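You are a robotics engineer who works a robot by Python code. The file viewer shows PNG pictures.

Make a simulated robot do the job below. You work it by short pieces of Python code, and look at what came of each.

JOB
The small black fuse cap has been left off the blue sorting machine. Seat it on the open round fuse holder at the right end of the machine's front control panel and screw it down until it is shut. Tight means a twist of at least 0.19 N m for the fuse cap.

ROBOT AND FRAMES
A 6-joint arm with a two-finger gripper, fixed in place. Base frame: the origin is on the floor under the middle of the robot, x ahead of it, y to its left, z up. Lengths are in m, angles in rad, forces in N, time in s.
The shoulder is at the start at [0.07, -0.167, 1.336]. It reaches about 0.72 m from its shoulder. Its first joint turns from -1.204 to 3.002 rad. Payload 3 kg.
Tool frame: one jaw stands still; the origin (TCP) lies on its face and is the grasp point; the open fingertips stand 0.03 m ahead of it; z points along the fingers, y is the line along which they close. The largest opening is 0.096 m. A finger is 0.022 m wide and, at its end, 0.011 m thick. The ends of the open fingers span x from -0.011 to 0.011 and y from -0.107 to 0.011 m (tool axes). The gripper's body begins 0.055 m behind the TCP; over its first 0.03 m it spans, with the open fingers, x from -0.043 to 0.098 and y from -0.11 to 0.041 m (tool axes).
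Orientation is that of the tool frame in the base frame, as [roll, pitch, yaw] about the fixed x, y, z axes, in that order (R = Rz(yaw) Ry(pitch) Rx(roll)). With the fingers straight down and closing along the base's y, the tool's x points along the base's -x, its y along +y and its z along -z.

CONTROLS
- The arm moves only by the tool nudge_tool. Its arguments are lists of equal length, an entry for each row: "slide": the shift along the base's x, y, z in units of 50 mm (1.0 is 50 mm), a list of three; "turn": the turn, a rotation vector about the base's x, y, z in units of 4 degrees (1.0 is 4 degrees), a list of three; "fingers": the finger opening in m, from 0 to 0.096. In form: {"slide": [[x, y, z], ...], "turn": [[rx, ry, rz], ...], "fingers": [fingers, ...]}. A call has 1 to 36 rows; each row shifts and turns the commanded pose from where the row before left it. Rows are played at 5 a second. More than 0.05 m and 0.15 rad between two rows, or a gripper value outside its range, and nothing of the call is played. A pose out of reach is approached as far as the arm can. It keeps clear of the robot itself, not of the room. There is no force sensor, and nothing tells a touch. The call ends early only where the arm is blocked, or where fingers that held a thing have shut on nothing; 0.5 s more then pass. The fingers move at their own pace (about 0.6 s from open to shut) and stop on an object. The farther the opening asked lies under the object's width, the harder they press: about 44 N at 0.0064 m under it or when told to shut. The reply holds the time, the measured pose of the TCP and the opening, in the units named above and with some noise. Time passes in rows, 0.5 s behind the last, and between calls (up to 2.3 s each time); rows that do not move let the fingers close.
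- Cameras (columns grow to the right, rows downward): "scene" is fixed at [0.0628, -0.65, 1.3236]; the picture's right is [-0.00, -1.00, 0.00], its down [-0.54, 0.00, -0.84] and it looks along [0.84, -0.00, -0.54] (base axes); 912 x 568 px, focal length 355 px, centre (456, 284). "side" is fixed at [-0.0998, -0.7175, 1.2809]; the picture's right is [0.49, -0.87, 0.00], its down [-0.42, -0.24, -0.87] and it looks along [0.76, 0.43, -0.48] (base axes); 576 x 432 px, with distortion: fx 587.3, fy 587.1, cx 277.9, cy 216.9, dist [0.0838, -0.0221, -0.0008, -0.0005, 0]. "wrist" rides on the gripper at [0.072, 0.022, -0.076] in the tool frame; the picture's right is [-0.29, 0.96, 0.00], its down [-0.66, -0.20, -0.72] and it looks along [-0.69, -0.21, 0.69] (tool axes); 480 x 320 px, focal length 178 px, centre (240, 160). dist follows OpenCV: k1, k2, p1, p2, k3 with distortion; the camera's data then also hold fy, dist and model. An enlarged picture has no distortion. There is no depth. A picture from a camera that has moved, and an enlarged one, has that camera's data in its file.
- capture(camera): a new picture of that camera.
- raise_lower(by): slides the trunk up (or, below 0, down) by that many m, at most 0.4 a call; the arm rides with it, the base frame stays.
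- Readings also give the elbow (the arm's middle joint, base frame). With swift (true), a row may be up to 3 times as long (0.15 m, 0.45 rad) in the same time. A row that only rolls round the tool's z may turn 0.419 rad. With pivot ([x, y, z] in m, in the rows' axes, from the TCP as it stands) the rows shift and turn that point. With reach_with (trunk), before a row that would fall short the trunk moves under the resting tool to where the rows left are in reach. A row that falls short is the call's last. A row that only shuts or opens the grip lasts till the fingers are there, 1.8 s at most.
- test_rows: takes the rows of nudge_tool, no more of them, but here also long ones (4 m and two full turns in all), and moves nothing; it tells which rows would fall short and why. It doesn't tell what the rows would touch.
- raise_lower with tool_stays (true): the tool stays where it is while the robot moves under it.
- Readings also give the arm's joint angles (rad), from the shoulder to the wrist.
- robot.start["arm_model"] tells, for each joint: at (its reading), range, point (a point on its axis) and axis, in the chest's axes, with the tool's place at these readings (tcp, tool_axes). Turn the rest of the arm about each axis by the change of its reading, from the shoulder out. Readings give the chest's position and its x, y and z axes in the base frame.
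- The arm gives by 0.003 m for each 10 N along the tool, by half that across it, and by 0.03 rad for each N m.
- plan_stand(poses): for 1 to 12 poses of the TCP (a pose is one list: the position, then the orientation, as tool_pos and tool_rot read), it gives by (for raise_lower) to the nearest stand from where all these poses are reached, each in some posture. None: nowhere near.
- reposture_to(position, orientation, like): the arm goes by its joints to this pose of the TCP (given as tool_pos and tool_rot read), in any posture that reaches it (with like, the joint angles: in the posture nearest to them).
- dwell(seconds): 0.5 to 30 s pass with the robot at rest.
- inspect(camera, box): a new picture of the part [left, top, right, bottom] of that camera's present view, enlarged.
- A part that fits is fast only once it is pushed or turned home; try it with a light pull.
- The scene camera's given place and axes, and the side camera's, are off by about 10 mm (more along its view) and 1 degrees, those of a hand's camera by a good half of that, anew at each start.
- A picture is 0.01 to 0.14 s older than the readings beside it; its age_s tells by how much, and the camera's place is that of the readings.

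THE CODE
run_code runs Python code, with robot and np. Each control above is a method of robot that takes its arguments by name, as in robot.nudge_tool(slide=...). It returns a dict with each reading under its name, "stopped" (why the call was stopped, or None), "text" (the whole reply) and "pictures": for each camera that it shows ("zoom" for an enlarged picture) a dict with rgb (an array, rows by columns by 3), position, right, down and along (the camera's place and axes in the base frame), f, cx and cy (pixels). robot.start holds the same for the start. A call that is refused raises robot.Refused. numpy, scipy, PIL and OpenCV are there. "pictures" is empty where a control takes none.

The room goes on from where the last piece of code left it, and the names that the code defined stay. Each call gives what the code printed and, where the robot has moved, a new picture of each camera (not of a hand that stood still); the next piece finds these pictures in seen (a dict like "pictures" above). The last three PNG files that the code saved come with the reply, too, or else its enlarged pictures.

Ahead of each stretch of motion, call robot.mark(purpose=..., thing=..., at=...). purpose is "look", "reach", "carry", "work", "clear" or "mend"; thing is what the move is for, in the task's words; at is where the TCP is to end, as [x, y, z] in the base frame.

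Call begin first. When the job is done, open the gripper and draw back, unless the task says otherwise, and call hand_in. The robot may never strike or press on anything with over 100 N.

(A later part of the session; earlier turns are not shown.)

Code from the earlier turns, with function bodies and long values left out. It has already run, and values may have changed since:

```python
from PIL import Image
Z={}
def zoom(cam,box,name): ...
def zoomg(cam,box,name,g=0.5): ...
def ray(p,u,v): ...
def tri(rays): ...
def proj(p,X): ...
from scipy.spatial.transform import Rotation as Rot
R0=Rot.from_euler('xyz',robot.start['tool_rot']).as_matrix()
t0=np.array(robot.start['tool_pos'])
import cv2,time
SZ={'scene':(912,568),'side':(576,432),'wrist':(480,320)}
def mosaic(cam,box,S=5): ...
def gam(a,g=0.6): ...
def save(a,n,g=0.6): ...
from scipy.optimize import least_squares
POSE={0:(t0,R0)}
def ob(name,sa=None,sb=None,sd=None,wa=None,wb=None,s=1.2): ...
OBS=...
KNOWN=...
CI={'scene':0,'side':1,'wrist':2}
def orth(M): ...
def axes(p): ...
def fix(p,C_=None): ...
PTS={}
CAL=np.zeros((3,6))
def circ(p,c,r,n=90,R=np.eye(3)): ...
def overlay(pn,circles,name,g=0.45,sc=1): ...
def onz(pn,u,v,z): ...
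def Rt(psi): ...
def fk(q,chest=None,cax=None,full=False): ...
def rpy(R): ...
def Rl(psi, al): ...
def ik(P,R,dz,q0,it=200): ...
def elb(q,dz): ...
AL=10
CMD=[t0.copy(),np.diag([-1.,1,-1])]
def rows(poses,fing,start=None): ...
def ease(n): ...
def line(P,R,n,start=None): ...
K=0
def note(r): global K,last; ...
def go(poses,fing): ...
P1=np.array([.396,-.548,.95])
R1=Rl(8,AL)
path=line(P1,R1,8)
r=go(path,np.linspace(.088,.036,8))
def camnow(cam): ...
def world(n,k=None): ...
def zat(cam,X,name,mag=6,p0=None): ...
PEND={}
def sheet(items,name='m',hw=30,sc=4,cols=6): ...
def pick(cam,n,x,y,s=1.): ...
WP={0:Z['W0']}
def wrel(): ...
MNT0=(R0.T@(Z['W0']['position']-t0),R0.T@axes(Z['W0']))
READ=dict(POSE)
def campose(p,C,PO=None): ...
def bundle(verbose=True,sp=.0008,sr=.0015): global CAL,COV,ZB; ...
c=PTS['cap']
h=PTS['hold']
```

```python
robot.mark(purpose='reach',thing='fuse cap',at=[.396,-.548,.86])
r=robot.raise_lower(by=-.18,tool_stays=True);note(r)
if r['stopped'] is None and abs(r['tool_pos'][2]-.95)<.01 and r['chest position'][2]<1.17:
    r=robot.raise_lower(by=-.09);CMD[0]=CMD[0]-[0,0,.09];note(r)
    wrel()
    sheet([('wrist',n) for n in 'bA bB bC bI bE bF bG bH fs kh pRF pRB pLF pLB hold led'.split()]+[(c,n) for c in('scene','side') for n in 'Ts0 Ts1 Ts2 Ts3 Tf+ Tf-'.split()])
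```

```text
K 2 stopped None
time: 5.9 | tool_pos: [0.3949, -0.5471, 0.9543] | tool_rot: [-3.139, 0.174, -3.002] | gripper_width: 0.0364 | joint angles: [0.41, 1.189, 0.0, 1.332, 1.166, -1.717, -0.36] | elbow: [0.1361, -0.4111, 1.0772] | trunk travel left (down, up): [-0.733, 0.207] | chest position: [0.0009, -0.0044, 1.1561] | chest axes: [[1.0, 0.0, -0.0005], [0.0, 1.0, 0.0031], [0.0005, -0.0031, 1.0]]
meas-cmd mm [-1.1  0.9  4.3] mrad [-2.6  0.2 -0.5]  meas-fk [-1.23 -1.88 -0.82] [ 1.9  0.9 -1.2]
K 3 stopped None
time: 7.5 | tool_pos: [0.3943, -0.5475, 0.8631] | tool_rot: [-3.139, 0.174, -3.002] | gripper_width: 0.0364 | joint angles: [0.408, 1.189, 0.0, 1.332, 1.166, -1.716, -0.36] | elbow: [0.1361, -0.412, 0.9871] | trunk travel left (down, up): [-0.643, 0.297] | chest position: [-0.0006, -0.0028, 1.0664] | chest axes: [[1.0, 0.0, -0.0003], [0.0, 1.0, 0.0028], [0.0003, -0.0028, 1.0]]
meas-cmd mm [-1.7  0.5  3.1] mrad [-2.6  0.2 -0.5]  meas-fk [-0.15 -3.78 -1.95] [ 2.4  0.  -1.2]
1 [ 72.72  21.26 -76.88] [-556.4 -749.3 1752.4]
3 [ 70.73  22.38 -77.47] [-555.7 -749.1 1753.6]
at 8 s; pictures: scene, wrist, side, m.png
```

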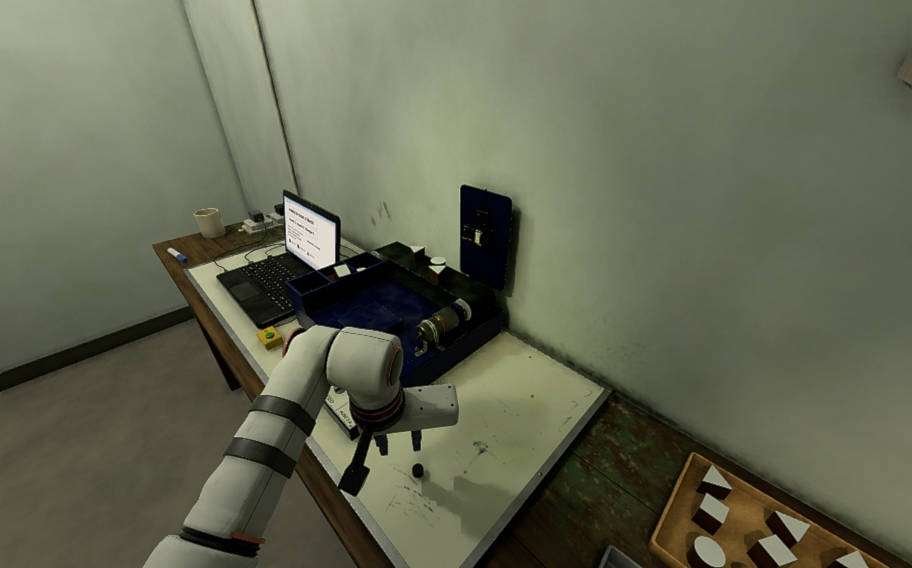

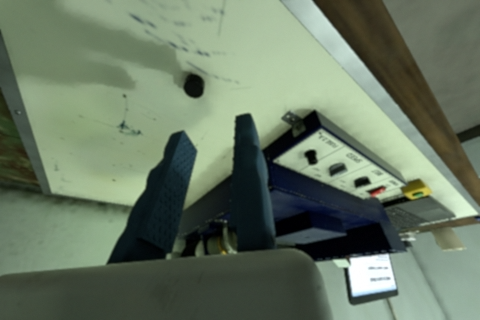

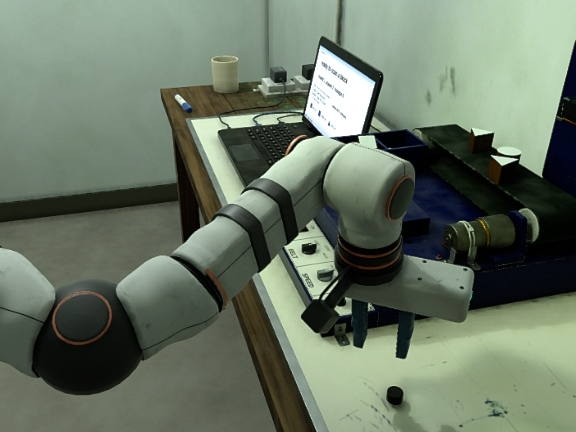

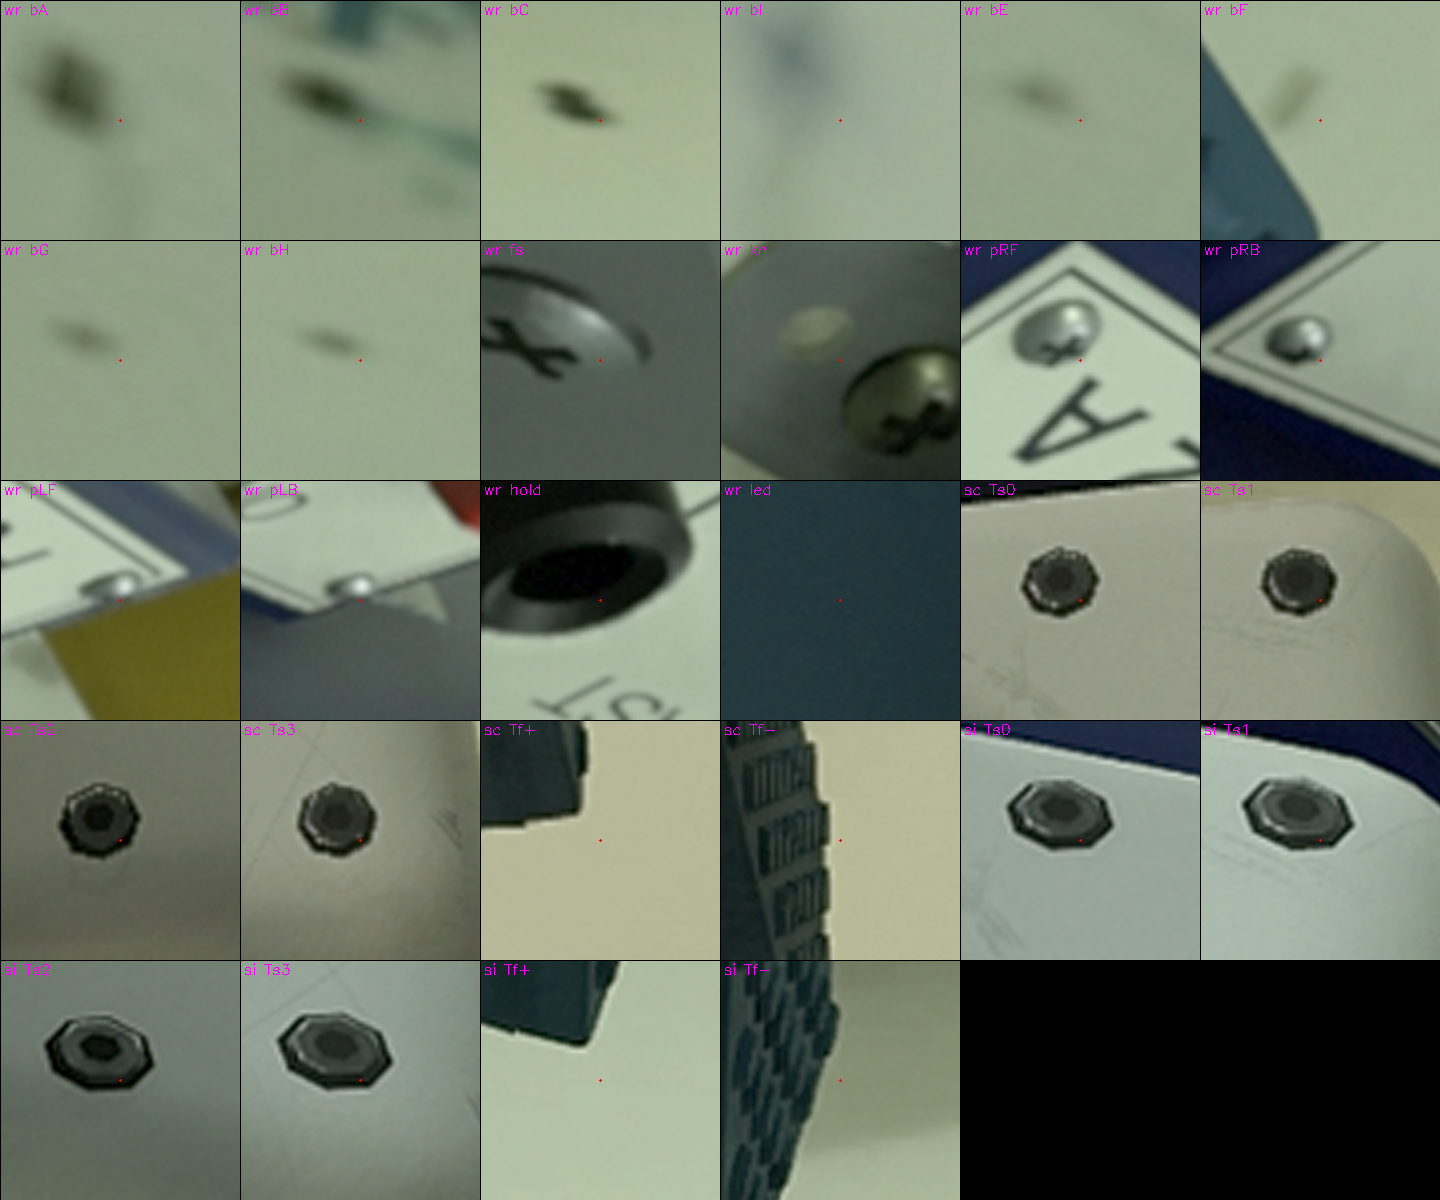

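```python
for n,x,y,s in [('bA',72,92,1.2),('bB',322,97,1),('bC',574,104,.7),('bI',792,58,3),('bE',1040,95,1.2),('bF',1297,96,1.2),('bG',85,339,1),('bH',333,342,1),('kh',816,333,.7),('pRF',1057,337,1.5),('pRB',1298,344,1.2),('pLF',114,590,1.2),('pLB',352,590,1.2),('hold',581,577,1.5)]: pick('wrist',n,x,y,s)
for n,x,y in [('Ts0',1060,580),('Ts1',1299,579),('Ts2',99,818),('Ts3',337,817)]: pick('scene',n,x,y,.7)
for n,x,y in [('Ts0',1060,811),('Ts1',1299,809),('Ts2',100,1049),('Ts3',336,1046)]: pick('side',n,x,y,1)
pick('scene','Tf+',580,814,2);pick('side','Tf+',587,1047,3)
OBS.append(('cap','wcap1',242,163.5,1.5))
bundle(sr=.001)
zat('wrist',PTS['cap'],'wcap3');zat('wrist',PTS['hold'],'wh3')
c=PTS['cap'];h=PTS['hold']
overlay('wcap3',[(c,.0091),(c-[0,0,.0105],.0091)],'a',sc=2)
overlay('wh3',[(h,.0046),(h-[0,0,.001],.006),(h-[0,0,.0165],.0078)],'b',sc=2)
```

```text
cost 21.045069797382613 207
[[-0.0051 -0.0095  0.0124  0.0104  0.0037 -0.0011]
 [-0.0043 -0.0022 -0.0021  0.0014  0.0053  0.0018]
 [ 0.003  -0.0036  0.0078  0.0028 -0.0128 -0.0012]]
zb,zp [0.7600808  0.78856851] [0.00115942 0.00133575]
pose 0 [-0.01 -1.    0.39 -0.18  0.47  0.2 ] (array([ 73.56,  21.71, -78.04]), array([-0.2, -0.5,  0.2]))
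pose 1 [-0.88  0.07 -0.87  0.56  0.27 -0.21] (array([ 72.11,  21.69, -76.84]), array([ 0.7, -1.7,  1.9]))
pose 3 [ 0.79  0.59  0.18 -0.29 -0.8  -0.01] (array([ 71.55,  21.88, -77.5 ]), array([0.1, 0.1, 3. ]))
Tf+ [0.0107 0.0002 0.0299] [0.0007 0.0004 0.0004]
Tf- [-0.0104  0.0002  0.03  ] [0.0007 0.0005 0.0005]
Tm+ [ 0.0104 -0.0965  0.0301] [0.0007 0.0005 0.0004]
Tm- [-0.0106 -0.0961  0.0299] [0.0008 0.0005 0.0005]
Ts0 [-0.0129 -0.0539 -0.0974] [0.0008 0.0005 0.0009]
Ts1 [-0.0129 -0.0928 -0.0973] [0.0008 0.0006 0.0009]
Ts2 [ 0.013  -0.0539 -0.0974] [0.0008 0.0005 0.0009]
Ts3 [ 0.0129 -0.0928 -0.0973] [0.0008 0.0006 0.0009]
cap [ 0.4032 -0.587   0.7738] [0.0012 0.0008 0.0012]
hold [ 0.5087 -0.4702  0.804 ] [0.0018 0.0011 0.0014]
at 8 s; pictures: a.png, b.png
```

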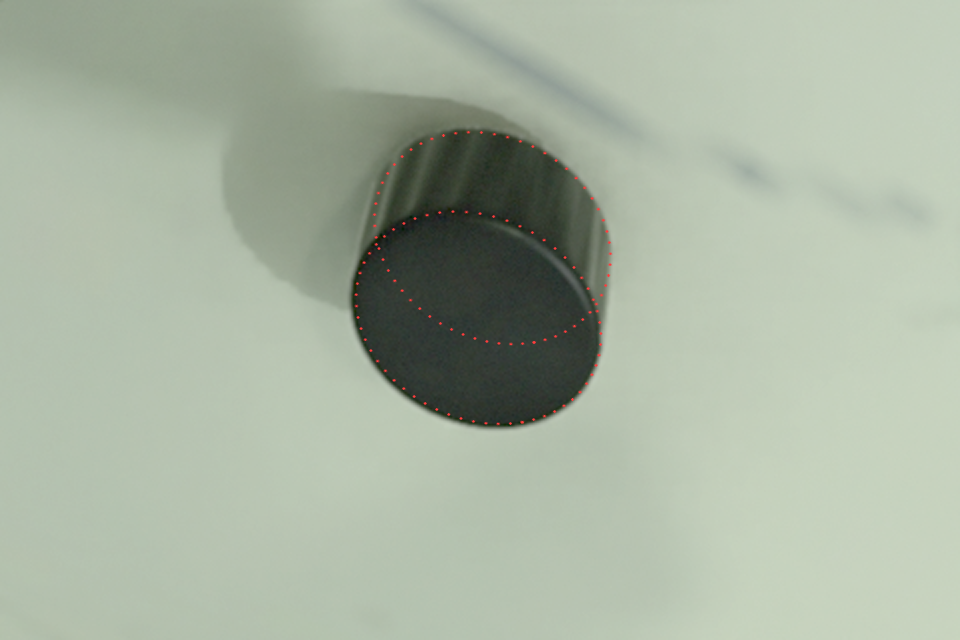

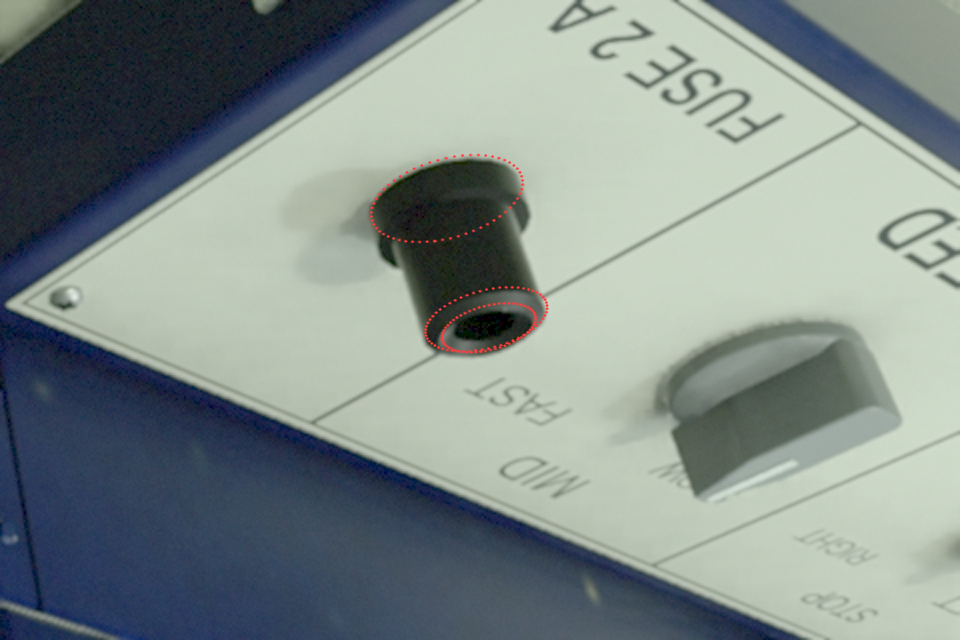

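```python
OBS.append(('cap','wcap3',238.7,160.5,2))
RC=.0094;G=np.array([-.0008,-RC,.0206])
CMD[0],CMD[1]=POSE[3][0].copy(),READ[3][1].copy()
Pg=PTS['cap']-R1@G
Pa=Pg+R1@[0,.002,0]+[0,0,.016]
def bez(pts,R,n):
    P=[CMD[0]]+[np.array(p) for p in pts];w=Rot.from_matrix(R@CMD[1].T).as_rotvec();out=[]
    for s in ease(n):
        Q=P
        while len(Q)>1:Q=[a+(b-a)*s for a,b in zip(Q,Q[1:])]
        out.append((Q[0],Rot.from_rotvec(w*s).as_matrix()@CMD[1]))
    return out
path=bez([Pa+[0,0,.025],Pa],R1,6)
tr=robot.test_rows(**rows(path,.03))['text'];print(tr)
if tr.startswith('every'):
    robot.mark(purpose='reach',thing='fuse cap',at=Pg.tolist())
    r=go(path,.03)
    wrel()
    sheet([('wrist',n) for n in 'bA bB bC bI bE bF bG bH kh pRF pRB hold'.split()]+[(c,n) for c in('scene','side') for n in 'Ts0 Ts1 Ts2 Ts3 Tf+ Tf-'.split()])
```

```text
every row is in reach
K 4 stopped None
time: 9.1 | tool_pos: [0.3976, -0.5769, 0.81] | tool_rot: [3.134, 0.175, -3.001] | gripper_width: 0.0302 | joint angles: [0.599, 1.002, 0.0, 0.984, 0.904, -1.656, -0.623] | elbow: [0.1713, -0.3888, 0.9645] | joints allow a turn about the tool's z of: [3.491, -2.269] | trunk travel left (down, up): [-0.643, 0.297] | chest position: [-0.0005, -0.0031, 1.0664] | chest axes: [[1.0, 0.0, -0.0004], [0.0, 1.0, 0.0031], [0.0004, -0.0031, 1.0]]
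meas-cmd mm [ 0.28 -0.58  0.09] mrad [7.5 0.6 2.3]  meas-fk [ 0.44 -3.36 -1.35] [2.4 1.4 0.7]
3 [ 71.55  21.88 -77.5 ] [-555.2 -748.3 1753.9]
4 [ 72.8   23.01 -76.27] [-552.3 -749.7 1754.5]
at 9 s; pictures: scene, wrist, side, m.png
```

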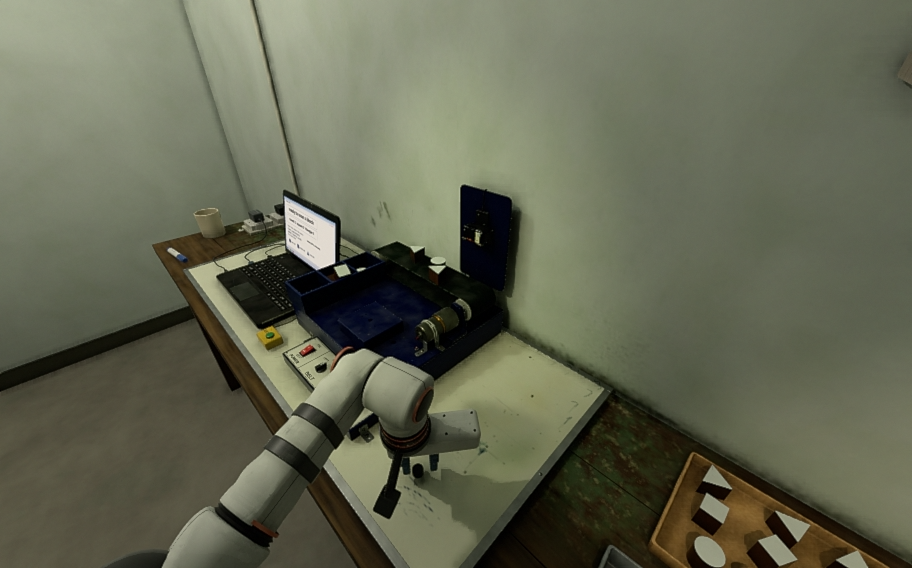

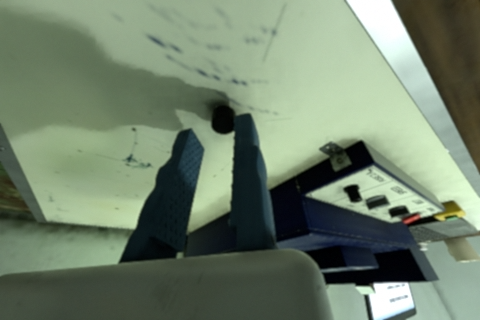

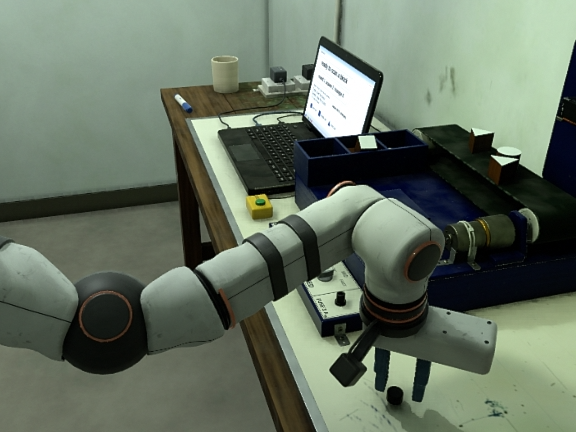

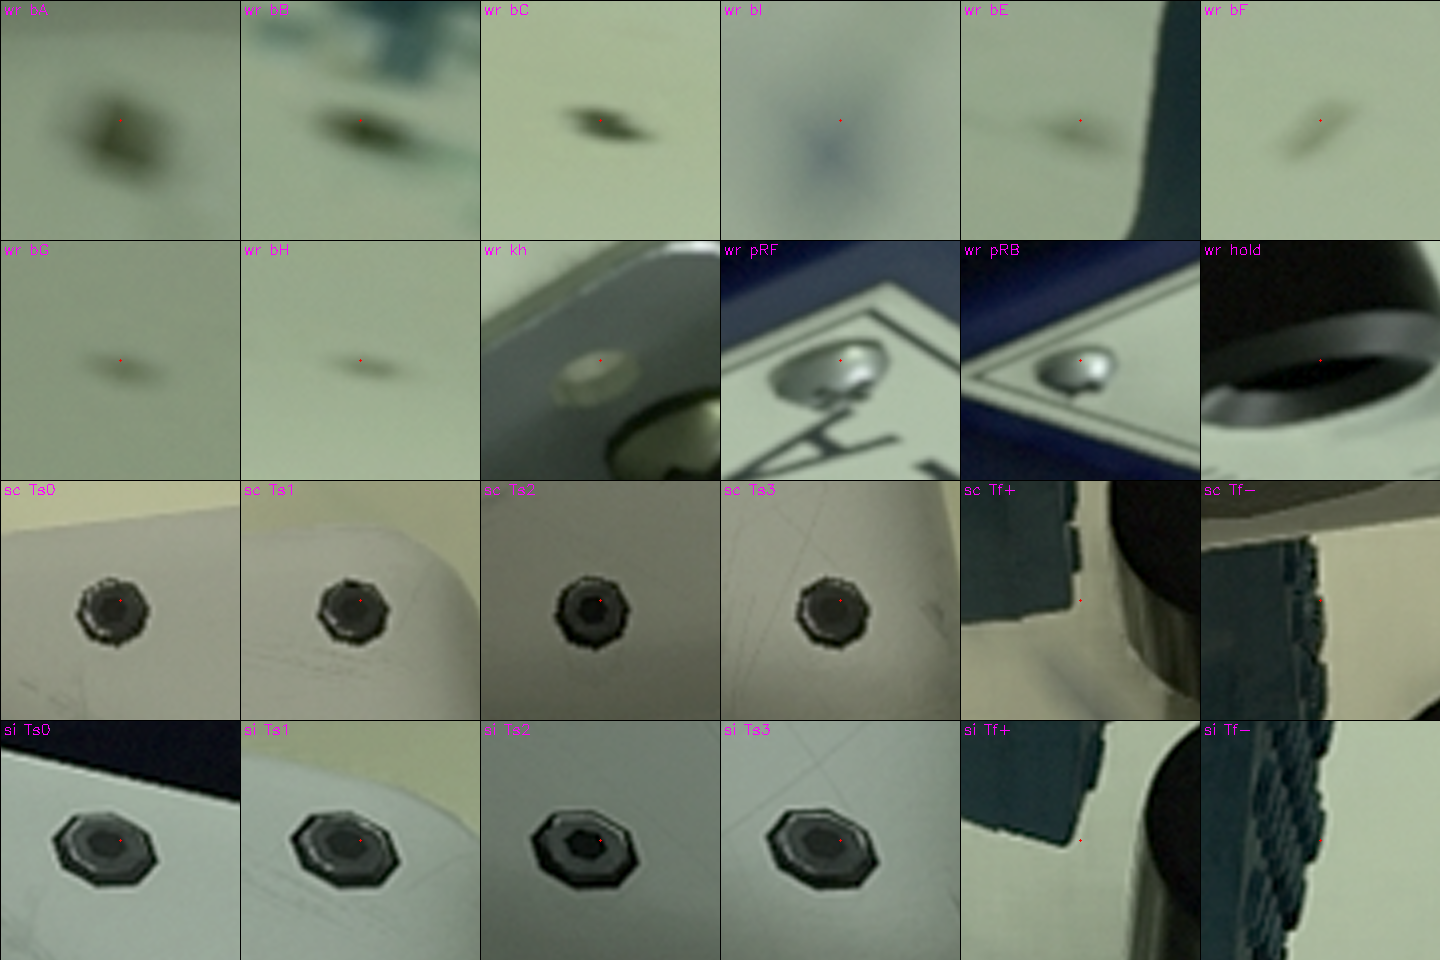

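```python
for n,x,y,s in [('bA',124,139,1.5),('bB',366,134,1),('bC',608,126,.7),('bI',830,150,3),('bE',1083,134,1.2),('bF',1319,130,1.2),('bG',125,370,1),('bH',367,367,1),('kh',596,379,.7),('pRF',829,380,1.5),('pRB',1076,373,1.2),('hold',1317,381,1.5)]: pick('wrist',n,x,y,s)
for n,x,y in [('Ts0',113,610),('Ts1',353,610),('Ts2',592,611),('Ts3',833,611)]: pick('scene',n,x,y,.7)
for n,x,y in [('Ts0',106,846),('Ts1',346,846),('Ts2',586,846),('Ts3',823,845)]: pick('side',n,x,y,1)
pick('scene','Tf+',1073,608,2);pick('side','Tf+',1067,847,3)
bundle(sr=.001)
t,R=POSE[K];c=PTS['cap'];print('cap in tool',R.T@(c-t),'level frame',Rt(8).T@(c-t))
for cam,nm in(('wrist','a'),('scene','b'),('side','c')):
    zat(cam,c,cam+'cap4');overlay(cam+'cap4',[(c,.0094),(c-[0,0,.0105],.0094)],nm,sc={'wrist':2,'scene':1,'side':1.5}[cam])
```

```text
cost 23.33474126600334 253
[[-0.0046 -0.0099  0.0123  0.0105  0.0029 -0.0018]
 [-0.0037 -0.0024 -0.0026  0.0014  0.0045  0.0011]
 [ 0.0029 -0.0037  0.0078  0.0026 -0.0122 -0.0019]]
zb,zp [0.76006212 0.78872952] [0.0008974  0.00097566]
pose 0 [ 0.08 -1.14  0.44 -0.15  0.3   0.3 ] (array([ 73.63,  21.85, -78.  ]), array([-0.1, -0.3,  0.3]))
pose 1 [-0.62 -0.03 -0.77  0.77  0.14  0.03] (array([ 72.35,  21.86, -76.79]), array([ 1. , -1.6,  2.2]))
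pose 3 [ 1.08  0.48  0.25  0.06 -1.17  0.14] (array([ 71.81,  22.06, -77.5 ]), array([0.4, 0.5, 3. ]))
pose 4 [-0.29  0.21 -0.14 -0.58  0.42 -0.51] (array([ 72.57,  22.69, -76.34]), array([1.6, 0.9, 3.9]))
Tf+ [0.0107 0.0002 0.0299] [0.0007 0.0004 0.0004]
Tf- [-0.0104  0.0003  0.03  ] [0.0007 0.0005 0.0005]
Tm+ [ 0.0104 -0.0965  0.0301] [0.0007 0.0005 0.0004]
Tm- [-0.0106 -0.0961  0.0299] [0.0008 0.0005 0.0005]
Ts0 [-0.0129 -0.0539 -0.0975] [0.0008 0.0005 0.0008]
Ts1 [-0.013  -0.0928 -0.0974] [0.0008 0.0006 0.0008]
Ts2 [ 0.013  -0.0539 -0.0975] [0.0007 0.0005 0.0008]
Ts3 [ 0.0129 -0.0928 -0.0974] [0.0008 0.0006 0.0008]
cap [ 0.4035 -0.5872  0.7738] [0.001  0.0007 0.001 ]
hold [ 0.5084 -0.4704  0.8045] [0.0014 0.0009 0.0009]
cap in tool [ 0.00166284 -0.01151389  0.03628388] level frame [-0.00468197 -0.01125456  0.03610081]
at 9 s; pictures: a.png, b.png, c.png
```

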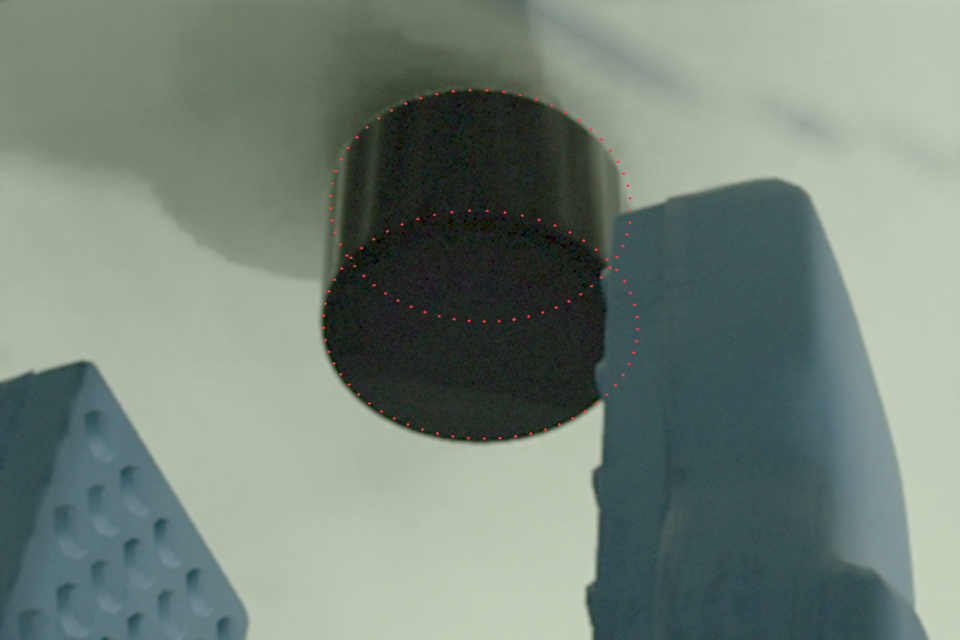

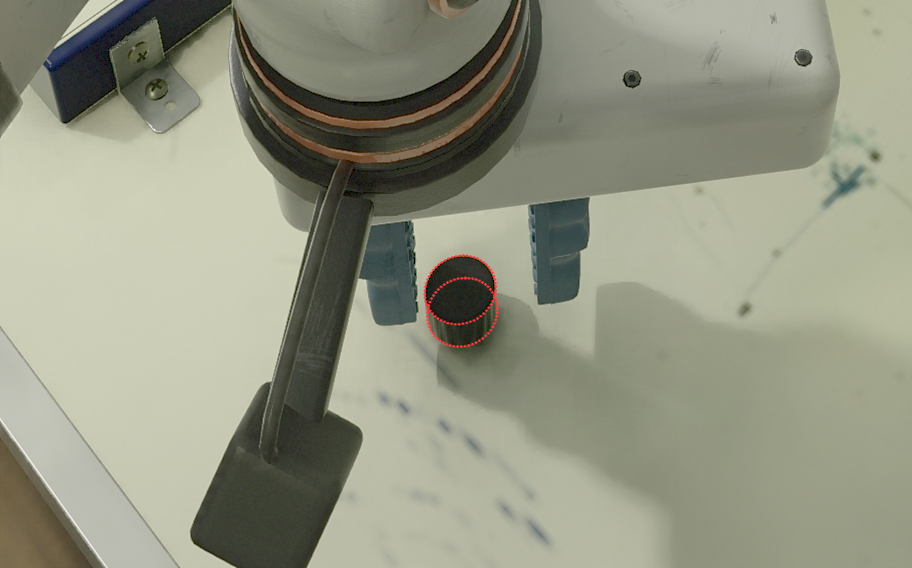

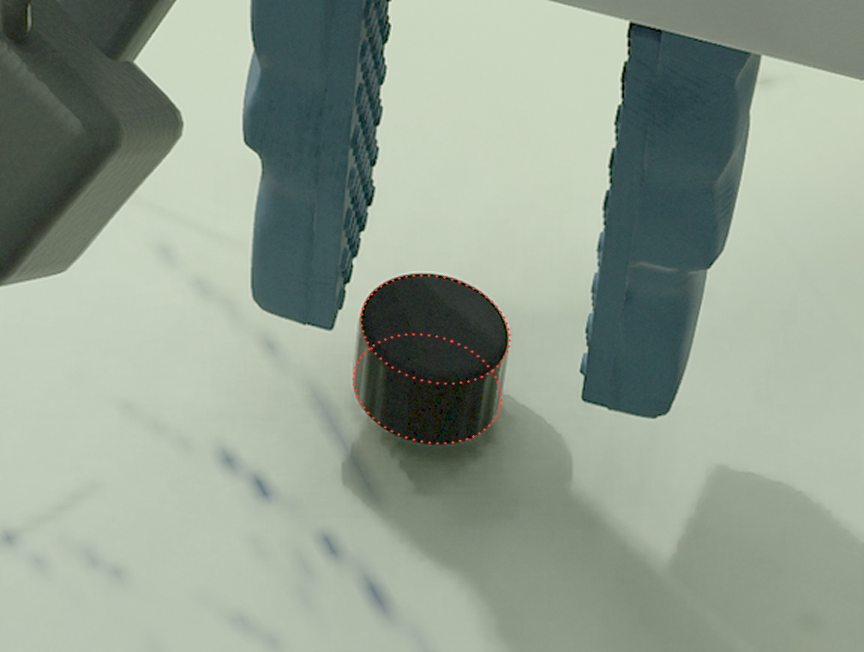

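```python
CMD[0]=POSE[K][0].copy();CMD[1]=Rot.from_rotvec([.005,0,0]).as_matrix()@R1
Pg=PTS['cap']-R1@(G-[0,.0004,0])
path=bez([CMD[0]-[0,0,.012],Pg],R1,4);path+= [path[-1]]*3
robot.mark(purpose='reach',thing='fuse cap',at=Pg.tolist())
r=go(path,[.03,.03,.03,.026,.022,.0185,.0145])
def capview(g=None,names='abc'):
    t,R=POSE[K];g=G if g is None else g;c=t+R@g
    for cam,nm in zip(('wrist','scene','side'),names):
        pn=cam+'cap%d'%K;zat(cam,c-[0,0,.005],pn);overlay(pn,[(c,.0094),(c-[0,0,.0105],.0094)],nm,sc={'wrist':2,'scene':1,'side':1.5}[cam])
capview()
```

```text
K 5 stopped None
time: 11.2 | tool_pos: [0.3984, -0.5777, 0.7947] | tool_rot: [3.138, 0.173, -3.0] | gripper_width: 0.0177 | joint angles: [0.607, 0.972, 0.0, 0.934, 0.866, -1.621, -0.653] | elbow: [0.1759, -0.3841, 0.9625] | joints allow a turn about the tool's z of: [3.665, -2.269] | trunk travel left (down, up): [-0.643, 0.297] | chest position: [-0.0004, -0.003, 1.0664] | chest axes: [[1.0, 0.0, -0.0005], [0.0, 1.0, 0.003], [0.0005, -0.003, 1.0]]
meas-cmd mm [0.58 0.39 0.79] mrad [3.3 2.  2.6]  meas-fk [ 1.1  -2.91 -0.86] [ 3.9 -3.5  0.2]
at 11 s; pictures: scene, wrist, side, a.png, b.png, c.png
```

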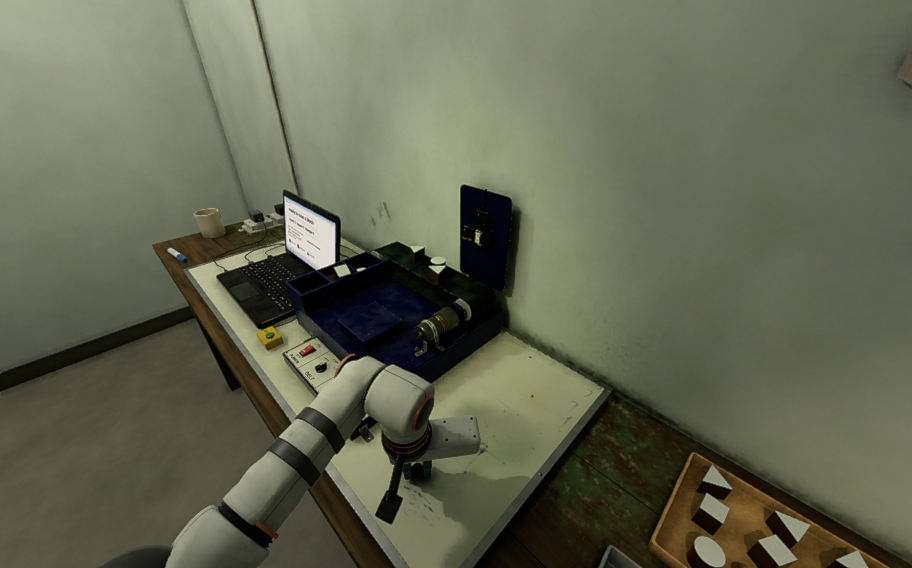

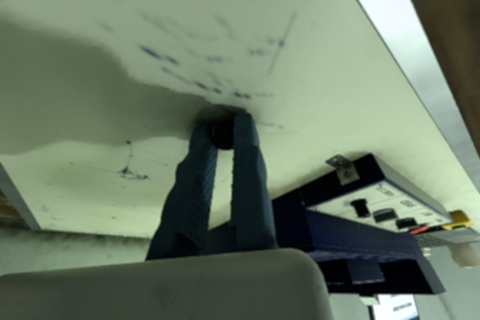

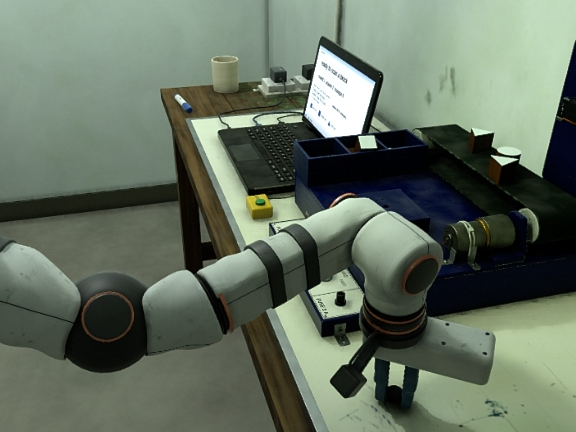

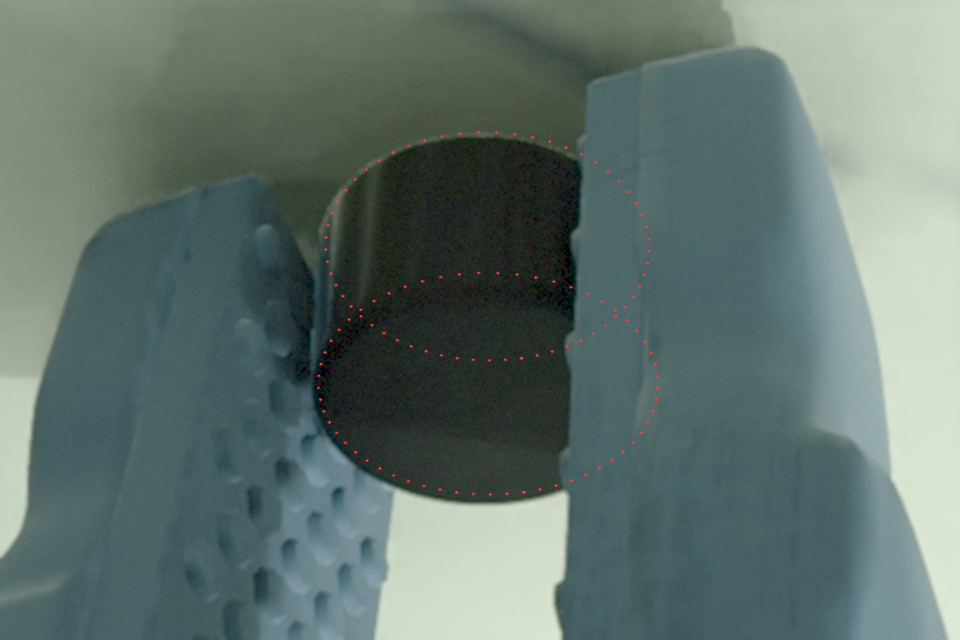

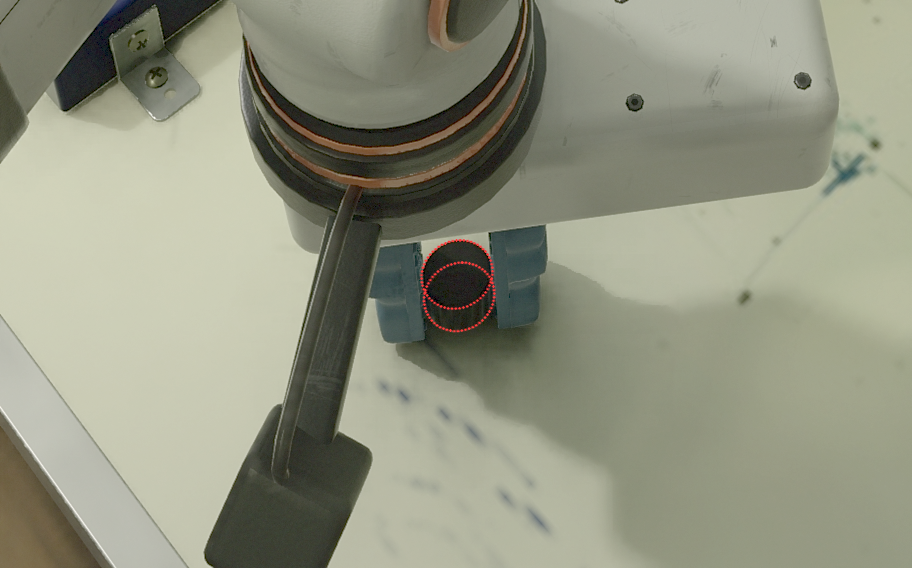

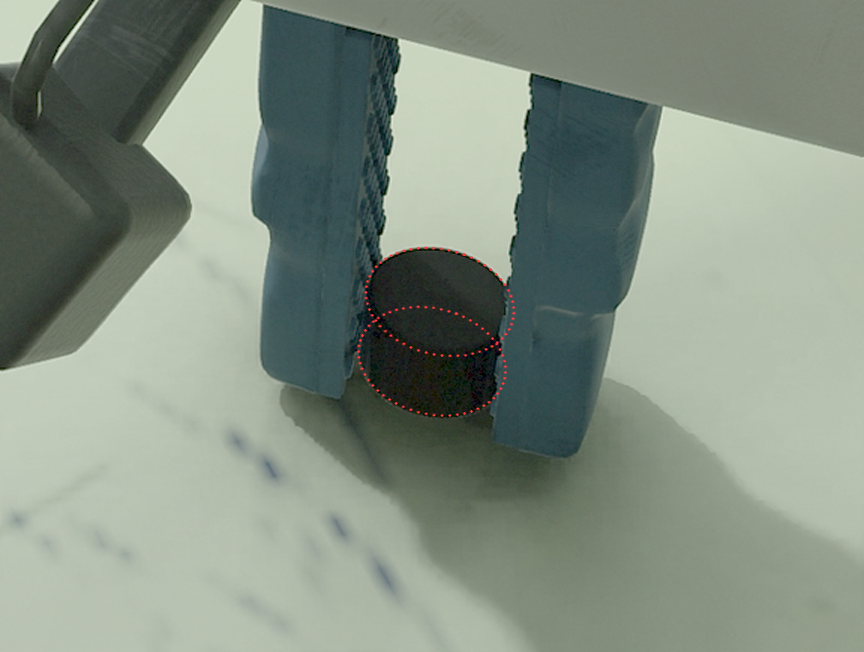

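```python
h=PTS['hold'];R2=Rl(50,AL)
CMD[1]=Rot.from_rotvec([.002,.001,.002]).as_matrix()@R1
Ph=h+[0,0,.026]-R2@G
path=bez([CMD[0]+[0,0,.085],Ph+[-.03,-.03,.03],Ph+[0,0,.015],Ph],R2,13)
for p,R in path:print((p+R@G).round(3))
tr=robot.test_rows(**rows(path,.0145))['text'];print(tr)
if tr.startswith('every'):
    robot.mark(purpose='carry',thing='fuse cap',at=(h+[0,0,.006]-R2@G).tolist())
    r=go(path,.0145)
    wrel()
    sheet([('wrist',n) for n in 'bD bF bC kh pRF pRB pLF pLB hold led mh green'.split()]+[(c,n) for c in('scene','side') for n in 'Ts0 Ts1 Ts2 Ts3 Tf+ Tf-'.split()])
```

```text
[ 0.404 -0.587  0.779]
[ 0.405 -0.585  0.793]
[ 0.411 -0.579  0.811]
[ 0.422 -0.567  0.828]
[ 0.437 -0.55   0.841]
[ 0.455 -0.53   0.848]
[ 0.473 -0.51   0.849]
[ 0.488 -0.493  0.847]
[ 0.498 -0.482  0.843]
[ 0.505 -0.475  0.838]
[ 0.508 -0.472  0.834]
[ 0.508 -0.471  0.832]
[ 0.508 -0.47   0.83 ]
every row is in reach
K 6 stopped None
time: 14.2 | tool_pos: [0.4986, -0.4673, 0.8498] | tool_rot: [-3.135, 0.18, -2.274] | gripper_width: 0.0177 | joint angles: [1.066, 0.616, 0.0, 0.773, 0.476, -1.848, -1.267] | elbow: [0.268, -0.3175, 0.9859] | joints allow a turn about the tool's z of: [4.189, -1.571] | trunk travel left (down, up): [-0.643, 0.297] | chest position: [0.0005, -0.0024, 1.065] | chest axes: [[1.0, 0.0, -0.0012], [0.0, 1.0, 0.0026], [0.0012, -0.0026, 1.0]]
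meas-cmd mm [ 0.22  0.36 -0.84] mrad [-0.  -8.5 -6.2]  meas-fk [-0.2  -3.24  0.06] [ 4.4 -1.   0.5]
4 [ 72.57  22.69 -76.34] [-553.2 -749.4 1754.3]
6 [ 71.87  22.41 -76.96] [-552.  -746.5 1753.8]
out wrist bD
out wrist bF
out wrist bC
at 14 s; pictures: scene, wrist, side, m.png
```

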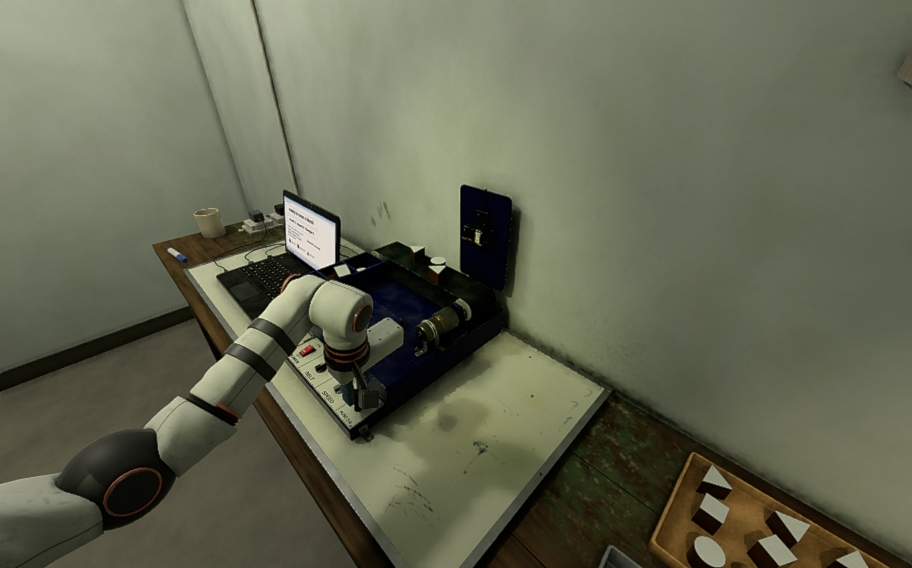

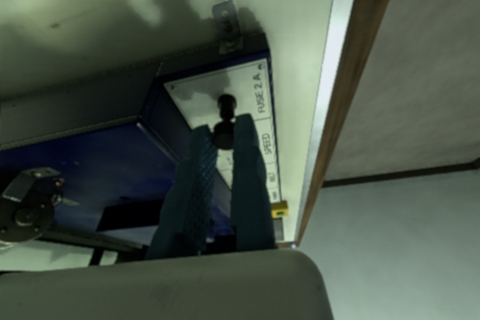

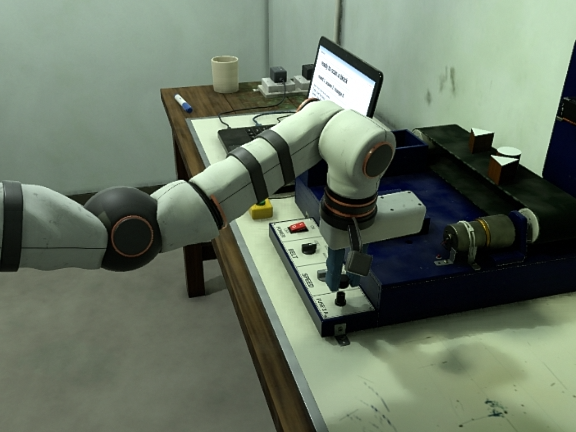

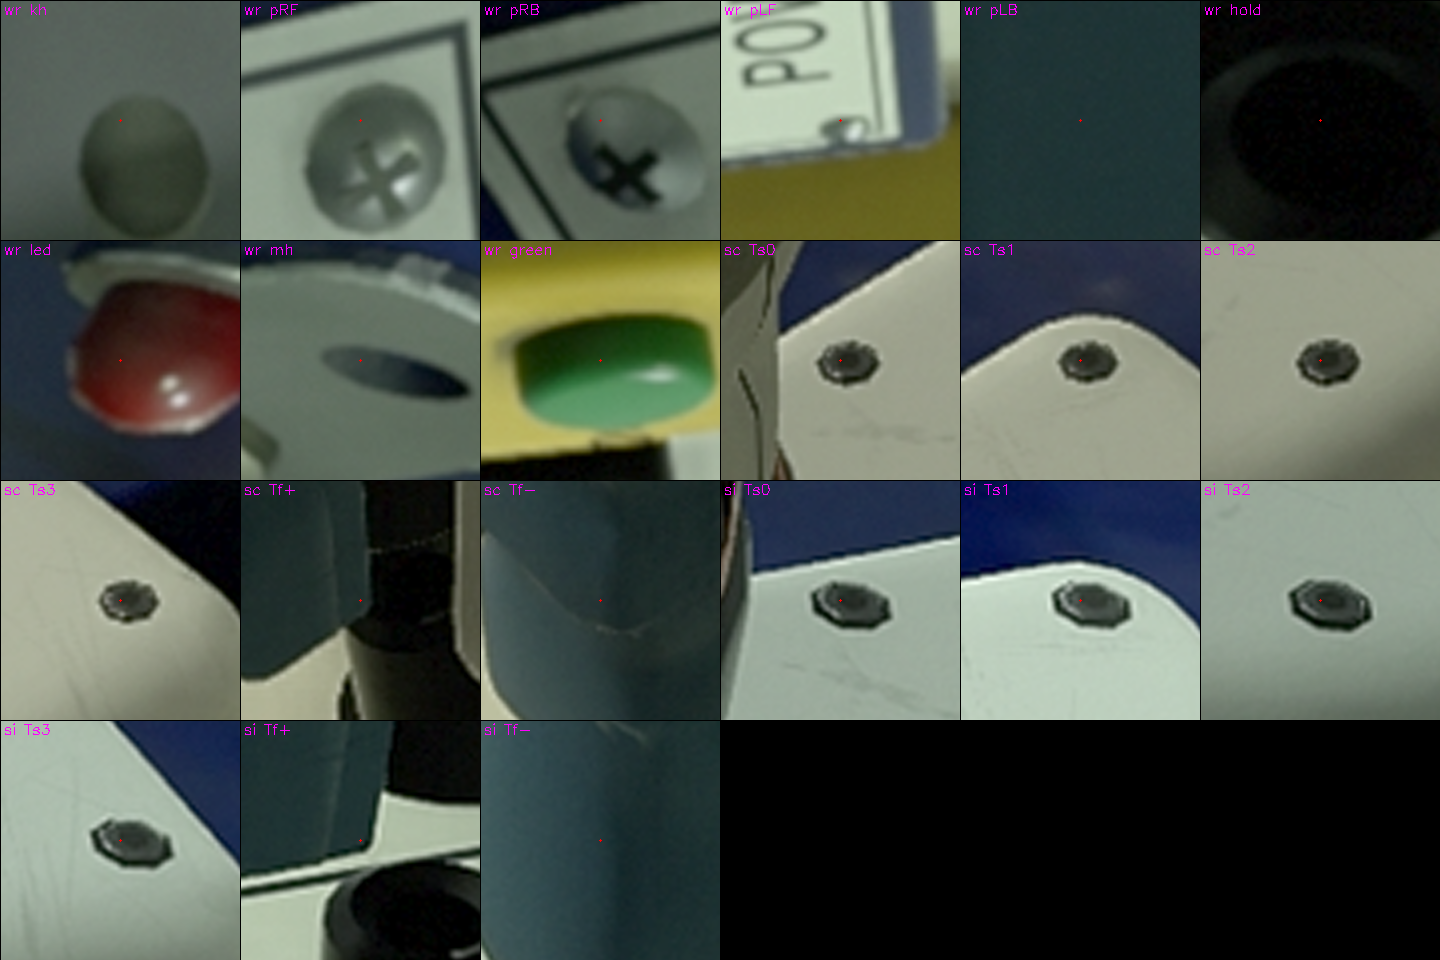

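```python
for n,x,y,s in [('kh',144,168,.8),('pRF',377,166,2),('pRB',633,160,2),('pLF',843,133,1.2),('mh',396,373,1.5)]: pick('wrist',n,x,y,s)
for n,x,y in [('Ts0',849,360),('Ts1',1089,359),('Ts2',1329,360),('Ts3',130,599)]: pick('scene',n,x,y,.7)
for n,x,y in [('Ts0',852,601),('Ts1',1093,601),('Ts2',1332,601),('Ts3',133,840)]: pick('side',n,x,y,1)
pick('scene','Tf+',369,611,2);pick('side','Tf+',373,850,3)
bundle(sr=.001)
def both(g=None,gm=.4,ov=True):
    t,R=POSE[K];g=G if g is None else g;c=t+R@g;h=PTS['hold'];print('cap top',c.round(4),'rel holder mm',((c-h)*1e3).round(2))
    for cam,nm in zip(('wrist','scene','side'),'abc'):
        pn=cam+'b%d'%K
        if pn not in Z: zat(cam,(c+h-[0,0,.016])/2,pn,mag={'wrist':4.5,'scene':12,'side':8}[cam])
        overlay(pn,[(c-[0,0,.0004],.0092),(c-[0,0,.0106],.0094),(h,.0046),(h-[0,0,.001],.006),(h-[0,0,.016],.0078)] if ov else [],nm,g=gm,sc={'wrist':2.5,'scene':1,'side':1.5}[cam])
both()
```

```text
cost 26.376668677824426 283
[[-0.0037 -0.0113  0.0117  0.0087  0.0013 -0.0017]
 [-0.0027 -0.0037 -0.0041  0.0003  0.0025  0.002 ]
 [ 0.0029 -0.0037  0.0073  0.0038 -0.0113 -0.0023]]
zb,zp [0.75970625 0.78842414] [0.00077438 0.00081075]
pose 0 [ 0.03 -0.92  0.8  -0.15  0.32  0.22] (array([ 73.59,  21.62, -77.64]), array([-0.1, -0.3,  0.2]))
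pose 1 [-0.37  0.05 -0.61  0.96 -0.08  0.01] (array([ 72.61,  21.82, -76.7 ]), array([ 1.1, -1.3,  2.1]))
pose 3 [ 1.23  0.64  0.21  0.12 -1.55  0.05] (array([ 71.94,  21.91, -77.6 ]), array([0.4, 0.9, 3. ]))
pose 4 [-0.16  0.35 -0.34 -0.69 -0.03 -0.68] (array([ 72.65,  22.54, -76.6 ]), array([1.4, 1.3, 3.8]))
pose 6 [-0.27 -0.36 -0.05 -0.62  0.59  0.28] (array([ 71.48,  22.47, -76.86]), array([0.9, 2.4, 2.9]))
Tf+ [0.0108 0.0003 0.0299] [0.0006 0.0004 0.0004]
Tf- [-0.0103  0.0004  0.0299] [0.0007 0.0005 0.0005]
Tm+ [ 0.0104 -0.0966  0.0302] [0.0007 0.0006 0.0004]
Tm- [-0.0105 -0.0961  0.03  ] [0.0008 0.0005 0.0005]
Ts0 [-0.013  -0.0541 -0.0979] [0.0006 0.0005 0.0006]
Ts1 [-0.0131 -0.0931 -0.0978] [0.0007 0.0006 0.0007]
Ts2 [ 0.0129 -0.0541 -0.0979] [0.0006 0.0005 0.0007]
Ts3 [ 0.0128 -0.0931 -0.0979] [0.0007 0.0006 0.0007]
cap [ 0.4035 -0.587   0.7736] [0.0008 0.0007 0.0009]
hold [ 0.5085 -0.4698  0.8043] [0.001  0.0008 0.0008]
cap top [ 0.5085 -0.4704  0.8297] rel holder mm [-0.03 -0.67 25.41]
at 14 s; pictures: a.png, b.png, c.png
```

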